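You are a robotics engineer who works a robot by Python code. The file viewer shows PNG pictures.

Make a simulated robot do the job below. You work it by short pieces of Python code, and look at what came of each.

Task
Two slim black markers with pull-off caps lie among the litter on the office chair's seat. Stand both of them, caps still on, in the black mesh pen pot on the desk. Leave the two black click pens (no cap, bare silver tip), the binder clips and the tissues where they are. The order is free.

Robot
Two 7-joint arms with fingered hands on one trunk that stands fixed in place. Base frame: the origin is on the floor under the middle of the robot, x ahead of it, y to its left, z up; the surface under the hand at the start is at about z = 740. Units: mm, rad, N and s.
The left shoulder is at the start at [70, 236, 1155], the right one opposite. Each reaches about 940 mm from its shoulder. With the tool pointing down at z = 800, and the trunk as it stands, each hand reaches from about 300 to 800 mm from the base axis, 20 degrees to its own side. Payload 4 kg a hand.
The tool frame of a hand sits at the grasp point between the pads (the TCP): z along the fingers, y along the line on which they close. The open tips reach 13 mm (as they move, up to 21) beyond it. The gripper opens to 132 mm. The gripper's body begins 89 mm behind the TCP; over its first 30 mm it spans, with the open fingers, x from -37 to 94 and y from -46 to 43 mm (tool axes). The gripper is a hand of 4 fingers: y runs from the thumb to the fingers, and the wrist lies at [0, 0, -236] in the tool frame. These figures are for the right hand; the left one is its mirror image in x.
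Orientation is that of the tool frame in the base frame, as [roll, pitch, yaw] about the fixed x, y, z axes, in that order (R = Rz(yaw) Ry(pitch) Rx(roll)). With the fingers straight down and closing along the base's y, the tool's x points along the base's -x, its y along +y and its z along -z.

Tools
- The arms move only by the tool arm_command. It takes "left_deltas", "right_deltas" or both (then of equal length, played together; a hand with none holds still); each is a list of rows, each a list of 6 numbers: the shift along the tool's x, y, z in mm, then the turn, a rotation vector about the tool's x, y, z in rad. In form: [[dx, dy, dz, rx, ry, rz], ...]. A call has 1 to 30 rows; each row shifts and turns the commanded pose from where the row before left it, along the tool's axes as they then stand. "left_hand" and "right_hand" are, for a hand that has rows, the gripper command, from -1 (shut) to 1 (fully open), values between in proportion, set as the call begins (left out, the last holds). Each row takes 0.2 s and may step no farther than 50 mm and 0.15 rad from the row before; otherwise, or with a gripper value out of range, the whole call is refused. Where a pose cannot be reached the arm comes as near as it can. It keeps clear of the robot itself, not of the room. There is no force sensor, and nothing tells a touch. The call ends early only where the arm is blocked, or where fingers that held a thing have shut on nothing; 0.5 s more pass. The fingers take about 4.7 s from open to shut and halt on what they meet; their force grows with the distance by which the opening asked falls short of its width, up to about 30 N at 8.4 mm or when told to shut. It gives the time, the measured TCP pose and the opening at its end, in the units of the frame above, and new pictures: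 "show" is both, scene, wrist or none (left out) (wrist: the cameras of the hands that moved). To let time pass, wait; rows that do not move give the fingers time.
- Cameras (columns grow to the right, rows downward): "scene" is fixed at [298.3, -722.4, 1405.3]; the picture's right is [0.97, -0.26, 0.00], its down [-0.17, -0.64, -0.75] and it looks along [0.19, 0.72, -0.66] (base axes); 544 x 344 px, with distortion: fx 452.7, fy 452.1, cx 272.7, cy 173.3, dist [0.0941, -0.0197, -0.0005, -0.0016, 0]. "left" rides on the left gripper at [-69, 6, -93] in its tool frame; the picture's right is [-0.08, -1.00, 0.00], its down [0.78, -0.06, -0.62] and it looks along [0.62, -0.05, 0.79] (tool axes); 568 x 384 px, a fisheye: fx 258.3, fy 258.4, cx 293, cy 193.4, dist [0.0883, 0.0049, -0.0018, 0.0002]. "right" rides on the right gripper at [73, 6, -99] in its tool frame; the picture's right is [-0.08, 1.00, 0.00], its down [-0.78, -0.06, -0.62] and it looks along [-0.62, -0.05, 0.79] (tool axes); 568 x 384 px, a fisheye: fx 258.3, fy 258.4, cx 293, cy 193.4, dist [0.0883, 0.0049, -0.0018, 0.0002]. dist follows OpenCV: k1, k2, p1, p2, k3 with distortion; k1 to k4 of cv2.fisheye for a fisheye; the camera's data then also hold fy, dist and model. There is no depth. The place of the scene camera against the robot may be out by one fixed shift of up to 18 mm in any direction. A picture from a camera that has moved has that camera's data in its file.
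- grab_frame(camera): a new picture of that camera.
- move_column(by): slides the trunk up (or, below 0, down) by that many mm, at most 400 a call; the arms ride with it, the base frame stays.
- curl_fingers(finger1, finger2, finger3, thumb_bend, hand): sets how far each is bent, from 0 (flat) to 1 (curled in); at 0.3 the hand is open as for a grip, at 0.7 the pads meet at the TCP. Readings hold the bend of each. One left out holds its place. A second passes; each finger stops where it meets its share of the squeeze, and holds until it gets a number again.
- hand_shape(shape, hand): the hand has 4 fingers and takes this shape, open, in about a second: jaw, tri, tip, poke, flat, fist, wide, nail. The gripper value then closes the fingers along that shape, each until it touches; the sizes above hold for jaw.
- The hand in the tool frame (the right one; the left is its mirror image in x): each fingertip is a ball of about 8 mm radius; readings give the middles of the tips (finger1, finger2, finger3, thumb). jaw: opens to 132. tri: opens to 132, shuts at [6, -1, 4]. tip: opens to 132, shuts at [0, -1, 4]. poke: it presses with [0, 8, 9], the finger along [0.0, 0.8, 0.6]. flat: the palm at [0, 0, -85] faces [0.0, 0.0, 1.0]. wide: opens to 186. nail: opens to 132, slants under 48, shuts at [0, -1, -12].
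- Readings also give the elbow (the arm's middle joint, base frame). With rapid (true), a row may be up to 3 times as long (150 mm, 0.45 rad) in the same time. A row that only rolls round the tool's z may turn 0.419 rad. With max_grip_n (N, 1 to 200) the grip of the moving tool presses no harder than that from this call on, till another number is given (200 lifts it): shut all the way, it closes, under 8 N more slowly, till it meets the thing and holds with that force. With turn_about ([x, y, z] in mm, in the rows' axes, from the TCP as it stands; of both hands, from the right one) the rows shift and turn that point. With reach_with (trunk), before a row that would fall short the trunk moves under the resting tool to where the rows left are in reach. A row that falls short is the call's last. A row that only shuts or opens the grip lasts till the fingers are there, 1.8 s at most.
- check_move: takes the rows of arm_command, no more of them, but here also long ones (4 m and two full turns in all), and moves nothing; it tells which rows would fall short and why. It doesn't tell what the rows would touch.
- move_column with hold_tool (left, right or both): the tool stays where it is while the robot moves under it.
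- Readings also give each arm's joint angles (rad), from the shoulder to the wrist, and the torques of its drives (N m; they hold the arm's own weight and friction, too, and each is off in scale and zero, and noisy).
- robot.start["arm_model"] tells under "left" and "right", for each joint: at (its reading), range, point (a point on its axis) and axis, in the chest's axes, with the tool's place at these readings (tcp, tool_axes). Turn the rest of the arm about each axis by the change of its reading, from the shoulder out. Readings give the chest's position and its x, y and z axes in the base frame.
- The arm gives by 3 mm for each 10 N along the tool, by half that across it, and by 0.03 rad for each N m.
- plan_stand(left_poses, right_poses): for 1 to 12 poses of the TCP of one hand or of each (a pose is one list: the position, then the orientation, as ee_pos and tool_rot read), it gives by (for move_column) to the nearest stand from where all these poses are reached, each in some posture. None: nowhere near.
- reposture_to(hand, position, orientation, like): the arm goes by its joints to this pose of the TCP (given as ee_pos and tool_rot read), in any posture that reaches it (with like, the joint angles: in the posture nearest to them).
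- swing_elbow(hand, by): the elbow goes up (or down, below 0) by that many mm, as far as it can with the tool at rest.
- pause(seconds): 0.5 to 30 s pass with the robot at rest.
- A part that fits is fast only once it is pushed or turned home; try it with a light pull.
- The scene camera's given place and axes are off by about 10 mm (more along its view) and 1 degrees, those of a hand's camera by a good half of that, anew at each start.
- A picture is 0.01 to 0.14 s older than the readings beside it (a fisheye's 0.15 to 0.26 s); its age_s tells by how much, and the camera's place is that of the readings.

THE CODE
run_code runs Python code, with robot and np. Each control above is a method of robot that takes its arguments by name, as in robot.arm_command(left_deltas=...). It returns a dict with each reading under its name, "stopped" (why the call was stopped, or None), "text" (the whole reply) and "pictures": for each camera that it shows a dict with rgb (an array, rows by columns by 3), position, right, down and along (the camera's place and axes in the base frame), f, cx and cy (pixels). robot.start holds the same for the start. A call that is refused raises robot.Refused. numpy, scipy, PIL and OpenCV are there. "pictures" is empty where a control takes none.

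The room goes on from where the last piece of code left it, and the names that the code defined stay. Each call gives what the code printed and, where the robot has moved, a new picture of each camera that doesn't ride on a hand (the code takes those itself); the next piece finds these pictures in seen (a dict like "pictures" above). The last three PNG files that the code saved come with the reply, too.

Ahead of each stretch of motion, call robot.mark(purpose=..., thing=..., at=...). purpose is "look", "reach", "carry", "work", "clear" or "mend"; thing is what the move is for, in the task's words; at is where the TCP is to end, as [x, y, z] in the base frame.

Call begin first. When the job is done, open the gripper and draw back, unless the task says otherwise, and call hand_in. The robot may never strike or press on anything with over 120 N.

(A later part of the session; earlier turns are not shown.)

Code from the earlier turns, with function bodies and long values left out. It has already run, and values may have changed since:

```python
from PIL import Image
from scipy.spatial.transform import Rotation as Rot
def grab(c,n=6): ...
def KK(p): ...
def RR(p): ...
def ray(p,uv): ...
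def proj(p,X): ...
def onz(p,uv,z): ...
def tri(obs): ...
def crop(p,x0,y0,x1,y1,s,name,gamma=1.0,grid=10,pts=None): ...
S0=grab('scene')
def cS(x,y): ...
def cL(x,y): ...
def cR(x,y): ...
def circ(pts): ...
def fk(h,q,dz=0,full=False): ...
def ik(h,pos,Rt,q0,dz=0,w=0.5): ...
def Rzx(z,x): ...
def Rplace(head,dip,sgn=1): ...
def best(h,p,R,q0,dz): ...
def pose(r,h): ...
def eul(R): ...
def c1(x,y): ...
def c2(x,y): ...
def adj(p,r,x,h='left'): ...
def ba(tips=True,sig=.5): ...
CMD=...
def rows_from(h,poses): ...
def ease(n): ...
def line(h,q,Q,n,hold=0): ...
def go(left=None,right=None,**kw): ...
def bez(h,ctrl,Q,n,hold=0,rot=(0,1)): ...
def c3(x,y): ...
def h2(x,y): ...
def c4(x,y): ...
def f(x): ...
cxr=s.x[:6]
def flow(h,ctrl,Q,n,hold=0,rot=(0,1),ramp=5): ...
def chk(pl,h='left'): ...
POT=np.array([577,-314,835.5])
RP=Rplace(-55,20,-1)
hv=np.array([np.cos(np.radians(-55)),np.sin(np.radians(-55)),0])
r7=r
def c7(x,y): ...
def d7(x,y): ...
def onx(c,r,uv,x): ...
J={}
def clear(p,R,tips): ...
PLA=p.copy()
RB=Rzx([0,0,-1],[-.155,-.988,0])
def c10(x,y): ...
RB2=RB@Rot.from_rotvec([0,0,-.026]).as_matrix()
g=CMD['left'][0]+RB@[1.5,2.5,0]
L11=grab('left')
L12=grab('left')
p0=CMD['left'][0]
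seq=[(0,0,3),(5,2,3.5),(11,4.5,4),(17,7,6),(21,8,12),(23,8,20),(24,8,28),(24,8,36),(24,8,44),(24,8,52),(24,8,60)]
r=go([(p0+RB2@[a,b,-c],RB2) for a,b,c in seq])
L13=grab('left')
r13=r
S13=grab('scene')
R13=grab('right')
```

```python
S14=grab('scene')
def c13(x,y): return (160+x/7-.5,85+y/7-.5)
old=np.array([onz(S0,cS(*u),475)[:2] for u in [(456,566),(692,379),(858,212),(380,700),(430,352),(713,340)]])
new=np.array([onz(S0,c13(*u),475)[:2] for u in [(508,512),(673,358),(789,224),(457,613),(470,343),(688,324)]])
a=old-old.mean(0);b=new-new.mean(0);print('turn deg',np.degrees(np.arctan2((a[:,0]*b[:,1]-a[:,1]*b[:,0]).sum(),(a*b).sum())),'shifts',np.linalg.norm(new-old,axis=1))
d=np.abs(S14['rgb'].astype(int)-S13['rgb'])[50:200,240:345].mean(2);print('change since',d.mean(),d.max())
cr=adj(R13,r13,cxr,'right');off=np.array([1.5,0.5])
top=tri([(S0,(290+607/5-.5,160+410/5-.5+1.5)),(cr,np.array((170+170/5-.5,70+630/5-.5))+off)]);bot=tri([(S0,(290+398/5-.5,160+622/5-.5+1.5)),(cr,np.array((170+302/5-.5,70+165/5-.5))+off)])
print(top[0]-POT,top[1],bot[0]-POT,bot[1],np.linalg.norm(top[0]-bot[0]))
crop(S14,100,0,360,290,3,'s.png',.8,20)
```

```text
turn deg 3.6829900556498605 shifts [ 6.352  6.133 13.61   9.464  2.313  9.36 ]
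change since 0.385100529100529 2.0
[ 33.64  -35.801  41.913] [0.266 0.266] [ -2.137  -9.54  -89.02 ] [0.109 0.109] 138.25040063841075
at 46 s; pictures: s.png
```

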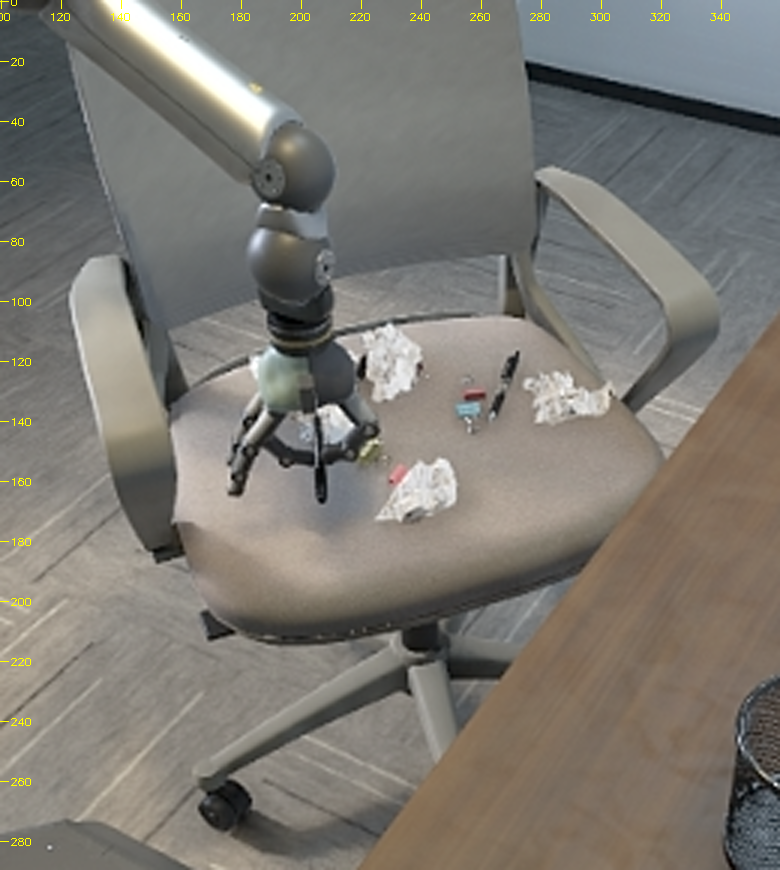

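```python
RP2=Rplace(-68,20,-1)
PL2=POT+14*hv+16*RP[:,1];PL2[2]=844
print('first was',clear(PLA+[0,0,-4],RP,r7['left_fingertips']))
for z in [840,842,844,846]:
    p=PL2.copy();p[2]=z;print(z,clear(p,RP2,r13['left_fingertips']))
Aline=np.linspace(bot[0],top[0],60)
for n,pt in [('f2',r13['left_fingertips'][1]),('th',r13['left_fingertips'][3]),('td',J['td']),('mid',[0,-22,-15]),('low',[-79,-3,-6]),('cap',[58,0,-6])]:
    X=PL2+RP2@np.array(pt);print(n,(X-POT).round(),np.linalg.norm(Aline-X,axis=1).min().round())
PRE2=PL2+[0,0,98]
p0=CMD['left'][0]
pl=flow('left',[[p0[0],p0[1],760],[420,330,990],[500,-50,975],PRE2],RP2,30,0,(.08,.85),4)
chk(pl)
q=np.array(r['left_joint angles'])
for p,R in pl[::2]+pl[-1:]:
    q,e=ik('left',p,R,q,-150);print(p.round(),(p+R@[-79,-3,-6]).round(),(p+R@[-95,5,-110]).round(),q,round(e))
```

```text
first was [np.float64(11.1), np.float64(0.5), np.float64(6.1), np.float64(18.3)]
840 [np.float64(22.5), np.float64(-3.5), np.float64(4.2), np.float64(31.8)]
842 [np.float64(22.8), np.float64(-1.5), np.float64(6.1), np.float64(32.3)]
844 [np.float64(23.1), np.float64(0.5), np.float64(8.0), np.float64(32.9)]
846 [np.float64(23.5), np.float64(2.5), np.float64(9.9), np.float64(33.5)]
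f2 [-17. -15.  13.] 43.0
th [ 2. -5. 13.] 33.0
td [20.  6. 14.] 36.0
mid [10.  1. 14.] 33.0
low [-15.  11. -64.] 30.0
cap [  0. -34.  65.] 41.0
max step 38.588800421884066 0.08182653359393882
every row is in reach
left fingertips at the last pose, as now bent (base frame): [[493.0, -359.0, 920.0], [560.0, -328.0, 946.0], [500.0, -373.0, 963.0], [579.0, -318.0, 947.0]]
[397. 370. 525.] [410. 448. 531.] [404. 465. 635.] [ 1.491  1.178 -2.047  1.961 -1.066 -0.229 -0.97 ] 0
[397. 370. 563.] [411. 448. 569.] [405. 465. 673.] [ 1.571  1.218 -2.013  2.03  -1.169 -0.191 -0.928] 0
[399. 365. 636.] [412. 443. 639.] [405. 463. 742.] [ 1.713  1.282 -1.93   2.125 -1.334 -0.063 -0.864] 0
[404. 350. 711.] [414. 429. 707.] [405. 458. 808.] [ 1.851  1.334 -1.823  2.173 -1.446  0.134 -0.813] 0
[413. 322. 782.] [419. 400. 769.] [407. 440. 866.] [ 2.055  1.331 -1.829  2.181 -1.466  0.341 -0.728] 0
[425. 277. 843.] [427. 352. 820.] [412. 405. 910.] [ 2.118  1.295 -1.741  2.172 -1.42   0.495 -0.582] 0
[440. 217. 890.] [439. 289. 856.] [419. 353. 937.] [ 2.122  1.244 -1.666  2.175 -1.272  0.566 -0.367] 0
[456. 149. 922.] [452. 214. 877.] [427. 289. 947.] [ 2.072  1.179 -1.603  2.192 -1.066  0.53  -0.128] 0
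[474.  77. 942.] [467. 134. 888.] [436. 217. 945.] [ 1.991  1.083 -1.559  2.206 -0.866  0.397  0.072] 0
[491.   2. 953.] [483.  52. 891.] [447. 140. 936.] [ 1.903  0.947 -1.537  2.195 -0.705  0.205  0.203] 0
[509. -73. 957.] [500. -31. 890.] [459.  60. 924.] [ 1.821  0.774 -1.533  2.143 -0.582  0.003  0.264] 0
[ 526. -148.  957.] [ 517. -113.  886.] [472. -21. 910.] [ 1.75   0.578 -1.541  2.038 -0.482 -0.163  0.269] 0
[ 544. -223.  953.] [ 535. -191.  881.] [489. -99. 901.] [ 1.716  0.365 -1.556  1.866 -0.427 -0.238  0.253] 0
[ 561. -293.  947.] [ 552. -261.  874.] [ 506. -169.  895.] [ 1.705  0.16  -1.572  1.649 -0.407 -0.233  0.235] 0
[ 571. -330.  943.] [ 561. -299.  870.] [ 515. -206.  891.] [ 1.699  0.049 -1.581  1.514 -0.394 -0.213  0.219] 0
[ 572. -335.  942.] [ 562. -303.  870.] [ 516. -211.  890.] [ 1.698  0.035 -1.582  1.496 -0.392 -0.21   0.217] 0
at 46 s; pictures: scene
```

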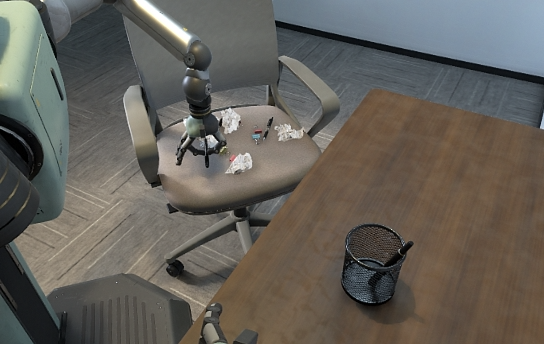

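```python
pl=flow('left',[[p0[0]+10,p0[1],750],[470,320,985],[510,-50,975],PRE2],RP2,30,0,(.04,.82),4)
t=robot.check_move(left_deltas=rows_from('left',pl))['text'];print(t);assert t.startswith('every')
robot.mark(purpose='carry',thing='second black marker',at=PL2.round().tolist())
r=go(pl)
L15=grab('left');r15=r;S15=grab('scene');R15=grab('right')
crop(L15,0,0,568,384,2,'l.png',.8,50)
crop(S15,270,60,480,320,4,'s.png',.8,20)
crop(R15,130,50,400,330,3,'r.png',.8,20)
```

```text
every row is in reach
left fingertips at the last pose, as now bent (base frame): [[494.0, -359.0, 920.0], [560.0, -328.0, 946.0], [501.0, -374.0, 963.0], [580.0, -318.0, 947.0]]
stopped None t 52.8 cmd [ 571.924 -334.645  942.   ] [ 3.142 -1.222 -1.187]
  left_ee_pos [570.8, -335.4, 942.6]
  left_tool_rot [3.134, -1.221, -1.18]
  left_grip_width 4.0
  left_shape nail
  left_bend [0.22, 0.74, 0.23, 0.89]
  left_fingertips [[-23.1, 82.2, 1.7], [0.5, 9.4, -10.7], [23.2, 81.0, 2.2], [0.2, -12.4, -13.2]]
  left_joint angles [1.677, 0.049, -1.55, 1.513, -0.415, -0.222, 0.197]
  left_joint torques [20.81, 1.99, 10.1, -1.52, 1.76, -0.16, -0.09]
  left_elbow [417.0, 222.5, 1042.6]
  chest position [2.1, -3.0, 1004.4]
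at 53 s; pictures: scene, l.png, s.png, r.png
```

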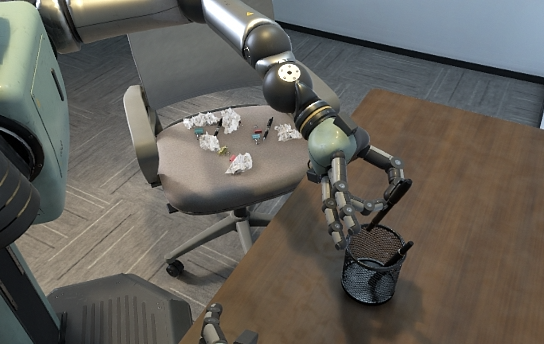

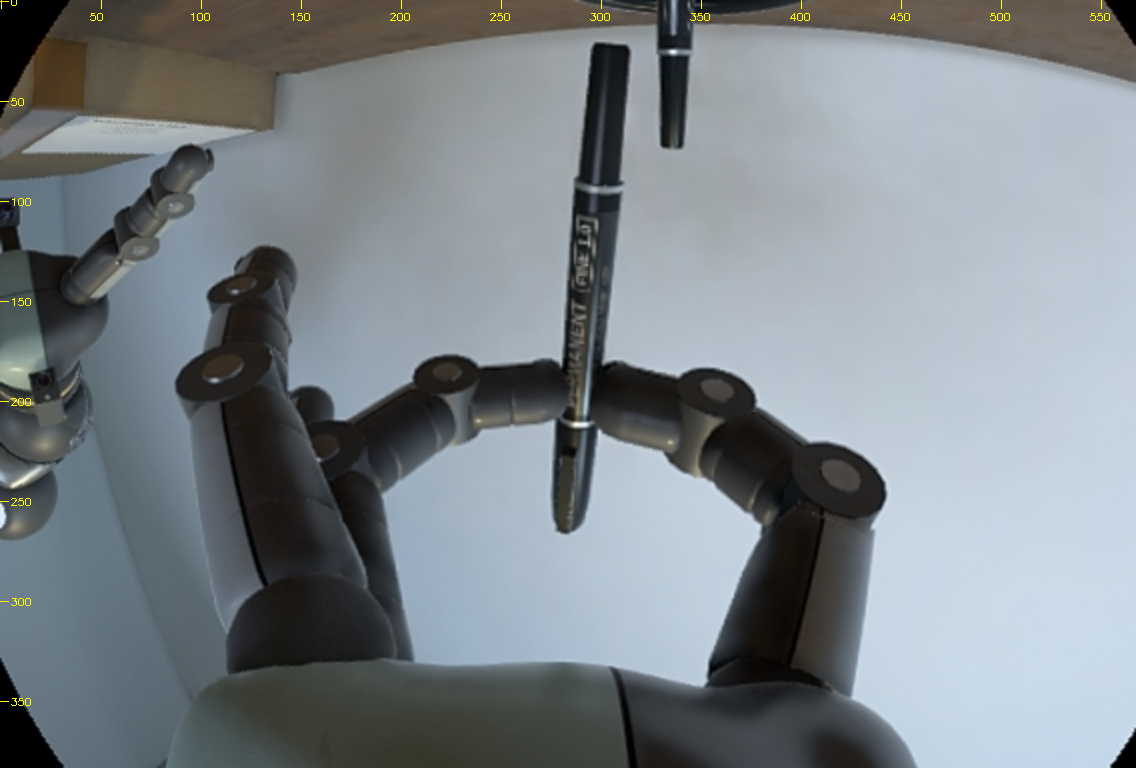

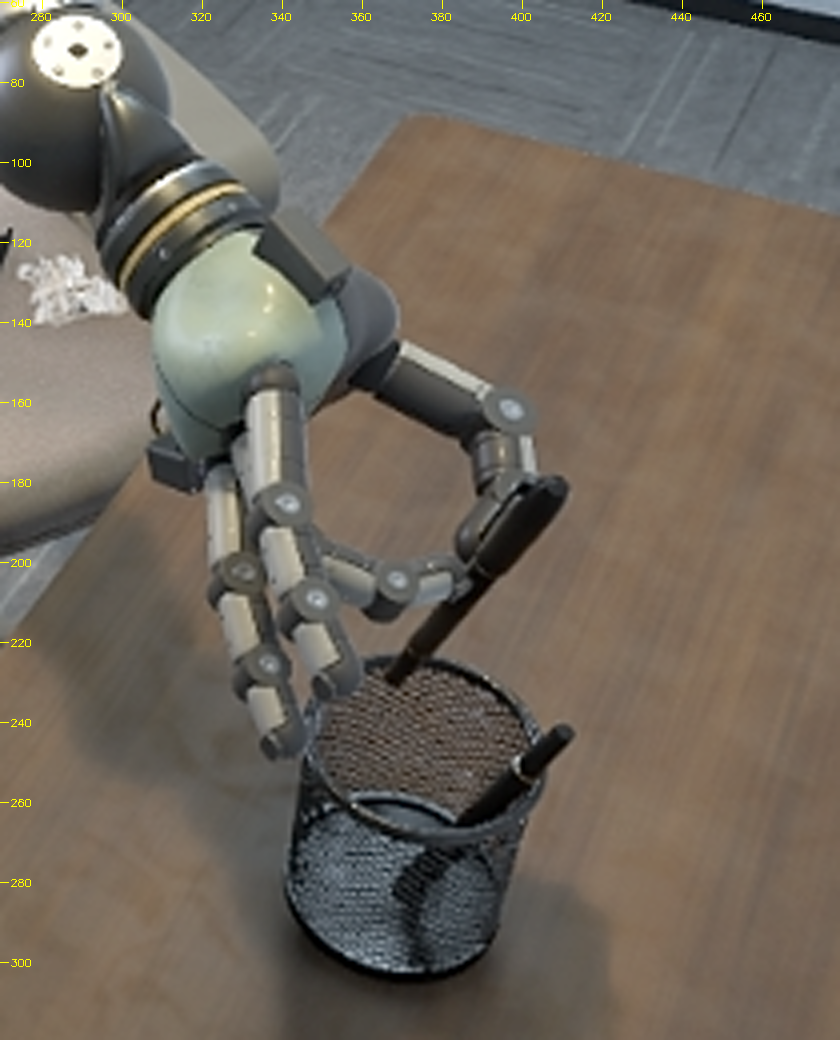

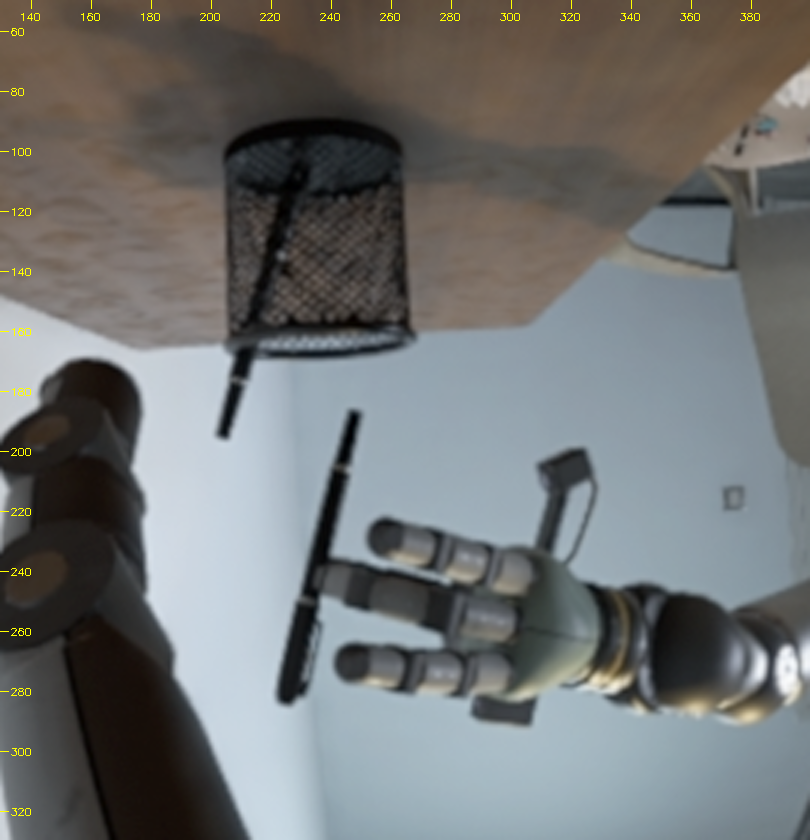

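```python
p=PL2+5*hv;p[2]=843;print(clear(p,RP2,r15['left_fingertips']))
r=go(line('left',p,RP2,7,1))
L16=grab('left');r16=r;S16=grab('scene');R16=grab('right')
crop(L16,0,0,568,384,2,'l.png',.7,50)
crop(S16,290,160,450,320,5,'s.png',.8,20)
crop(R16,170,70,340,240,5,'r.png',.7,20)
```

```text
[np.float64(19.2), np.float64(-0.4), np.float64(7.2), np.float64(27.9)]
stopped None t 54.6 cmd [ 574.792 -338.741  843.   ] [-3.142 -1.222 -1.187]
  left_ee_pos [574.9, -338.6, 843.9]
  left_tool_rot [3.133, -1.222, -1.182]
  left_grip_width 4.0
  left_shape nail
  left_bend [0.22, 0.74, 0.23, 0.89]
  left_fingertips [[-23.1, 82.2, 1.7], [0.5, 9.4, -10.7], [23.2, 81.0, 2.2], [0.2, -12.4, -13.2]]
  left_joint angles [1.527, 0.035, -1.676, 1.482, -0.239, -0.255, 0.058]
  left_joint torques [21.54, -0.08, 10.34, -0.31, 1.68, -0.08, -0.03]
  left_elbow [418.0, 216.5, 983.2]
  chest position [2.5, -2.1, 1002.5]
at 55 s; pictures: scene, l.png, s.png, r.png
```

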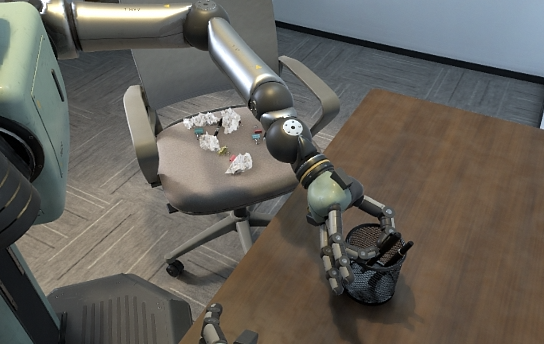

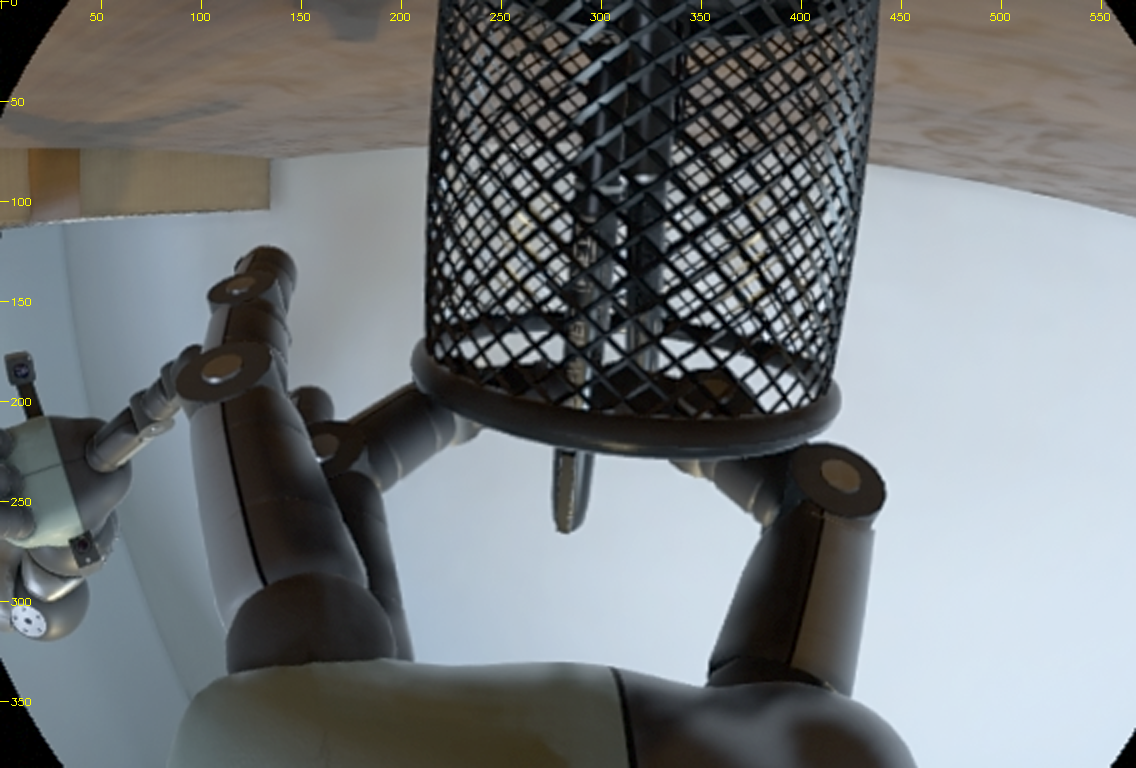

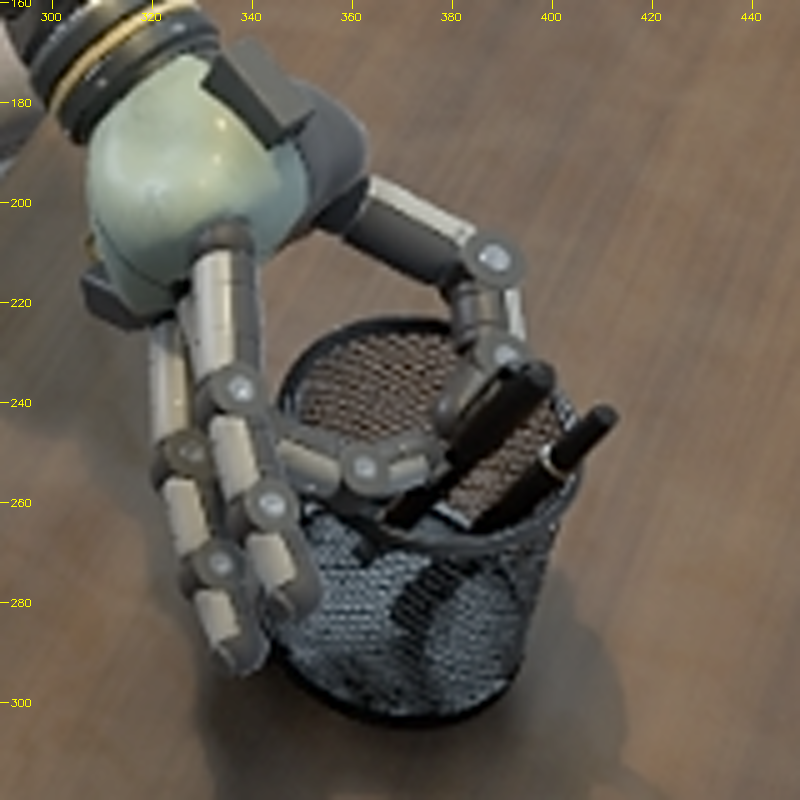

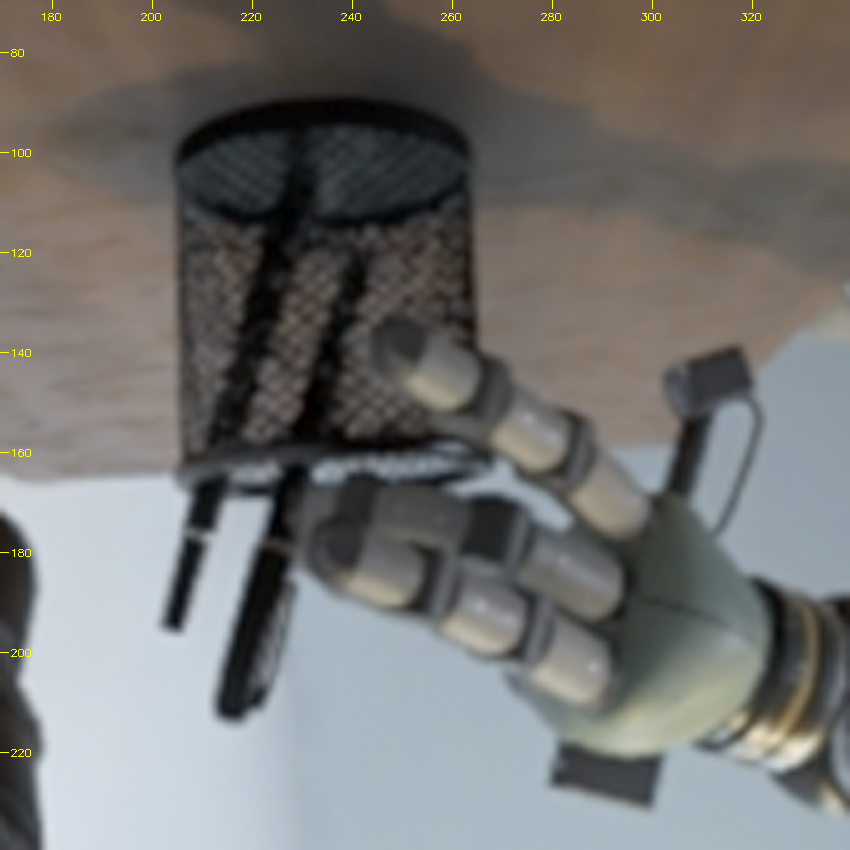

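```python
p=CMD['left'][0]+[0,0,-2]
robot.mark(purpose='clear',thing='second black marker',at=p.round().tolist())
r=go([(p,RP2)]*5,left_hand=-0.6)
L17=grab('left');S17=grab('scene');R17=grab('right')
crop(L17,0,0,568,384,2,'l.png',.7,50)
crop(S17,290,160,450,320,5,'s.png',.8,20)
crop(R17,170,70,340,240,5,'r.png',.7,20)
```

```text
stopped None t 56.1 cmd [ 574.792 -338.741  841.   ] [-3.142 -1.222 -1.187]
  left_ee_pos [575.7, -338.3, 841.0]
  left_tool_rot [3.133, -1.222, -1.179]
  left_grip_width 24.7
  left_shape nail
  left_bend [0.09, 0.67, 0.04, 0.5]
  left_fingertips [[-24.1, 93.3, -5.2], [0.0, 21.1, -10.9], [23.6, 100.2, -10.2], [-0.1, -23.0, -13.2]]
  left_joint angles [1.524, 0.033, -1.677, 1.478, -0.237, -0.255, 0.056]
  left_joint torques [21.17, 0.07, 9.97, -0.54, 1.68, 0.06, -0.09]
  left_elbow [419.1, 215.6, 980.9]
  chest position [2.5, -2.1, 1002.5]
at 56 s; pictures: scene, l.png, s.png, r.png
```

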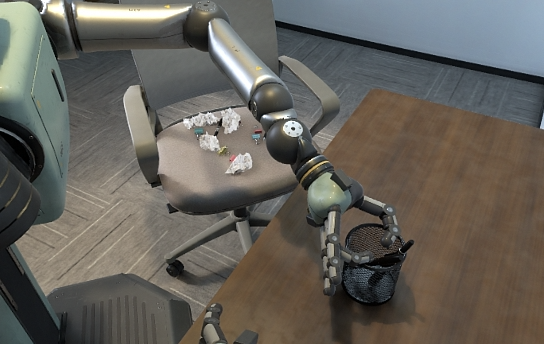

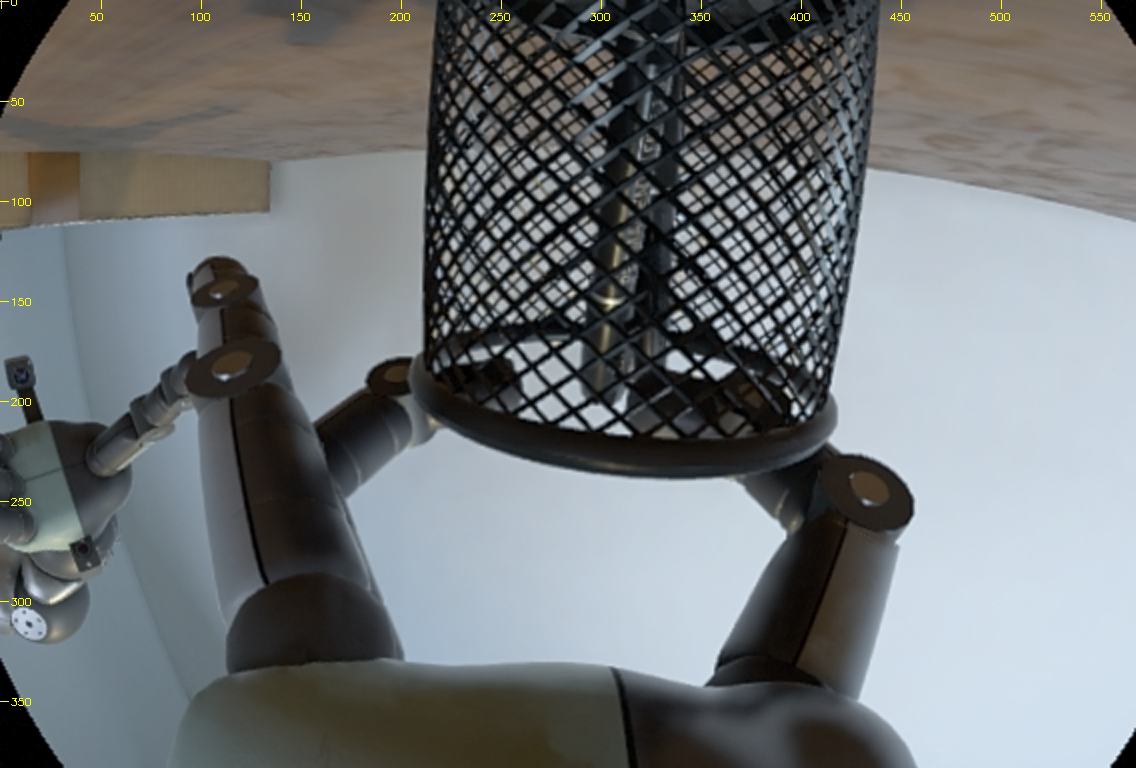

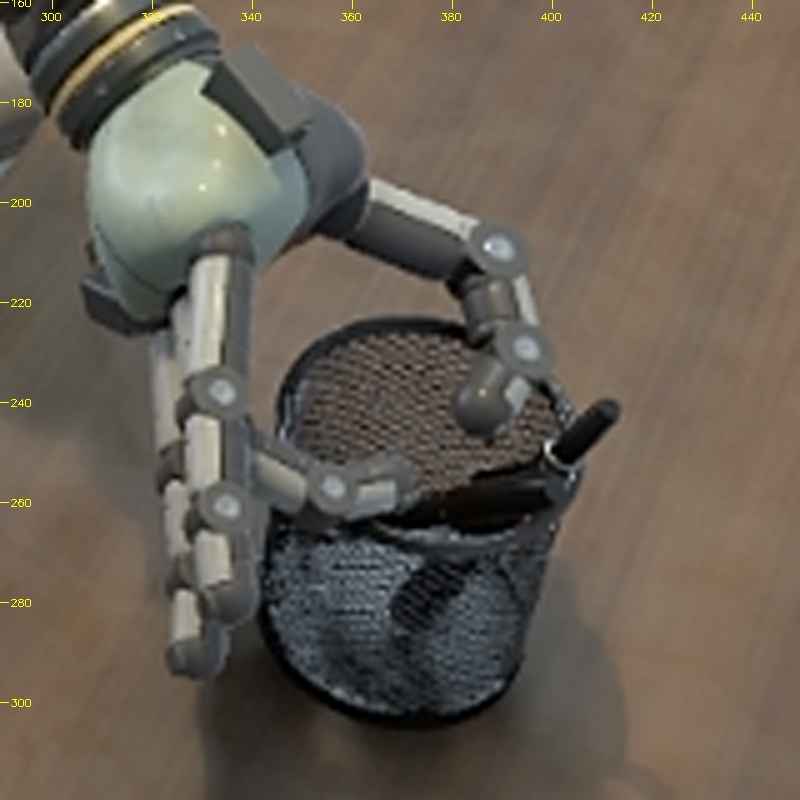

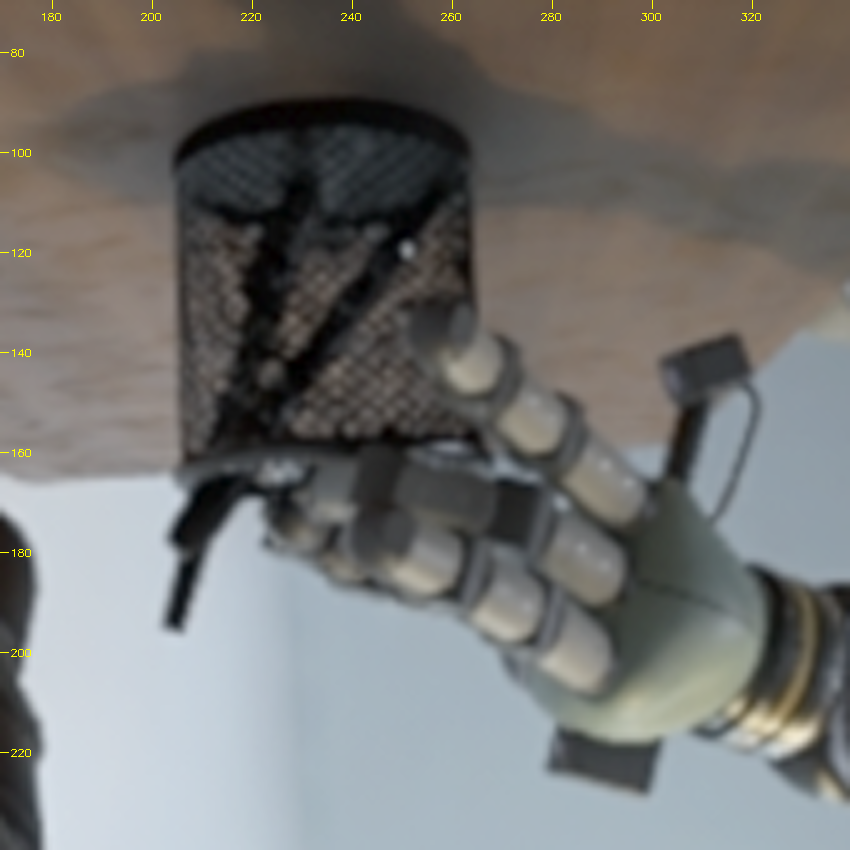

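```python
p0=CMD['left'][0];h2v=np.array([np.cos(np.radians(-68)),np.sin(np.radians(-68)),0])
end=p0-170*h2v+[0,0,90]
pl=flow('left',[p0-20*h2v+[0,0,70],end],RP2,16,3,ramp=3)
assert robot.check_move(left_deltas=rows_from('left',pl))['text'].startswith('every')
robot.mark(purpose='clear',thing='pen pot',at=end.round().tolist())
r=go(pl,left_hand=1,max_grip_n=200)
L18=grab('left');r18=r;S18=grab('scene');R18=grab('right')
crop(L18,180,0,420,140,5,'l.png',.7,20)
crop(R18,170,70,300,220,5,'r.png',.7,20)
a=np.concatenate([S0['rgb'][90:200,170:320],S18['rgb'][90:200,170:320]],1);b=np.concatenate([S0['rgb'][205:315,300:450],S18['rgb'][205:315,300:450]],1)
Image.fromarray(np.concatenate([a,b])).resize((1200,880),Image.BICUBIC).save('s.png')
```

```text
stopped None t 60.0 cmd [ 511.108 -181.12   931.   ] [ 3.142 -1.222 -1.187]
  left_ee_pos [510.4, -180.8, 932.1]
  left_tool_rot [3.135, -1.222, -1.179]
  left_grip_width 132.0
  left_shape nail
  left_bend [0.0, 0.3, 0.02, 0.3]
  left_fingertips [[-22.6, 103.1, -12.1], [0.5, 73.9, 4.3], [23.1, 102.3, -12.5], [-0.6, -76.1, 4.2]]
  left_joint angles [1.677, 0.513, -1.566, 2.068, -0.408, -0.304, 0.237]
  left_joint torques [18.39, 0.97, 9.72, -1.87, 1.66, -0.07, -0.11]
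  left_elbow [385.2, 378.9, 1038.2]
  chest position [2.1, -1.2, 1003.6]
at 60 s; pictures: scene, l.png, r.png, s.png
```

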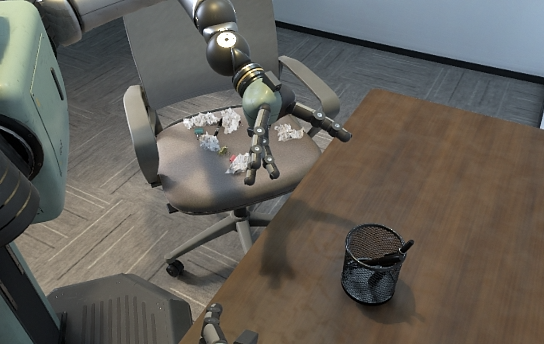

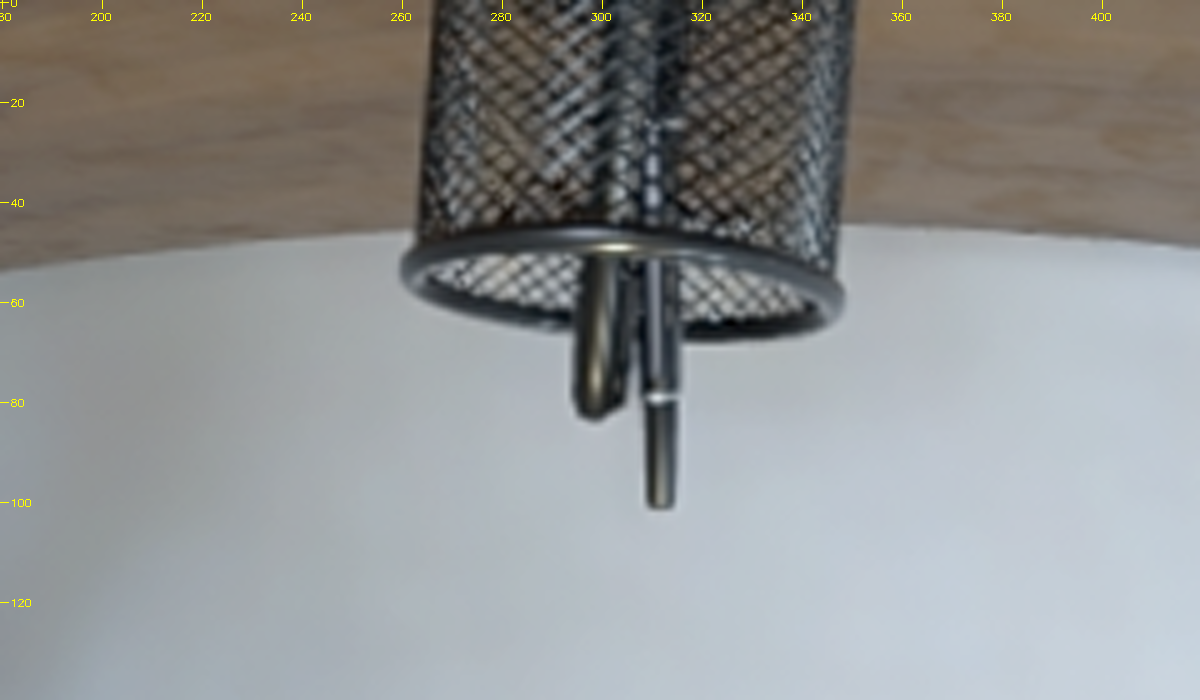

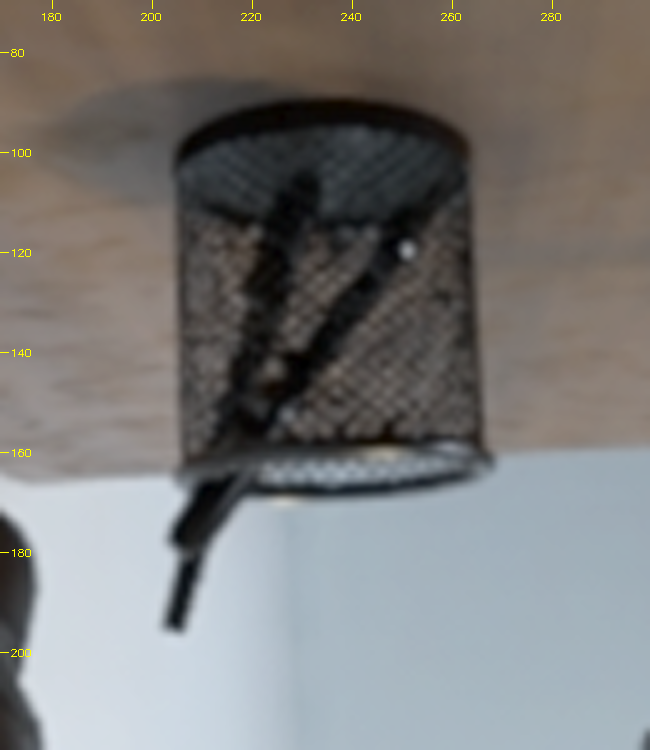

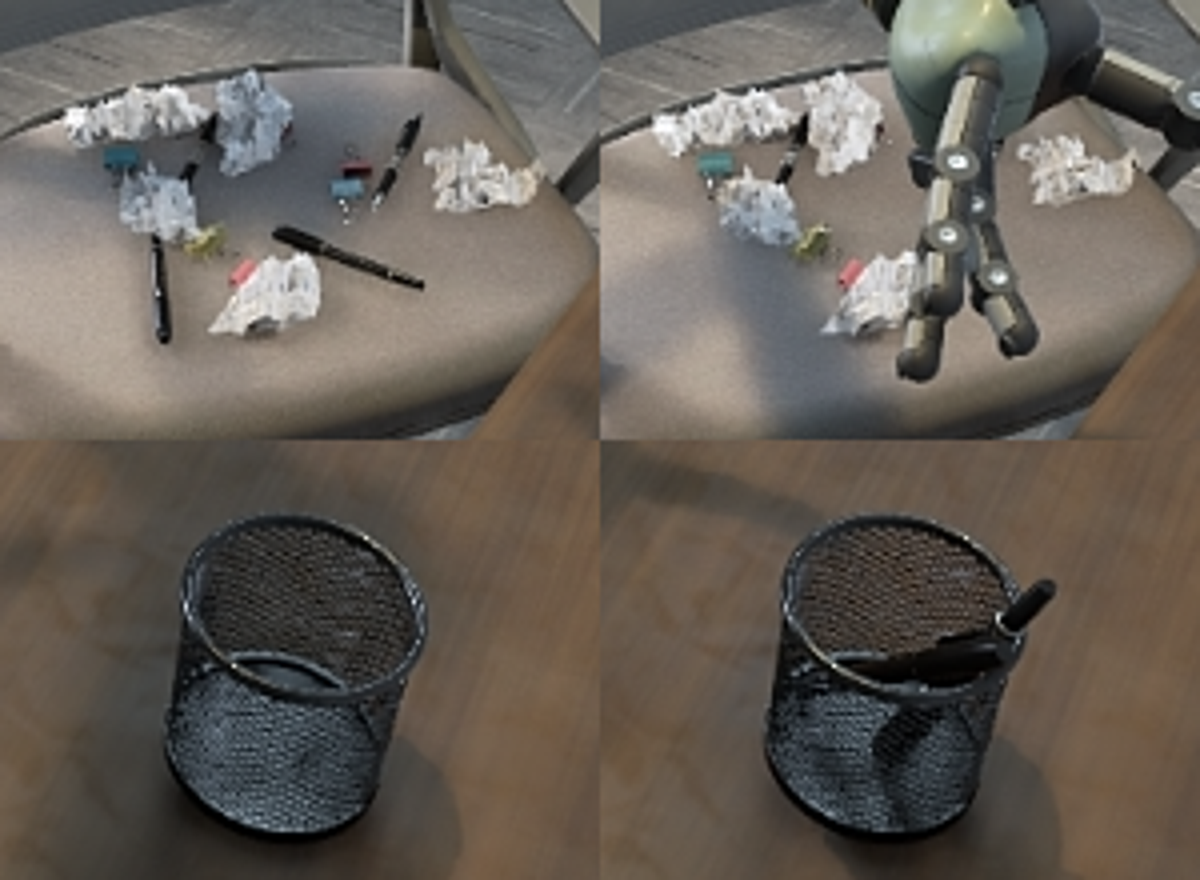

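Request:
hand_in()

```text
Handed in.
```

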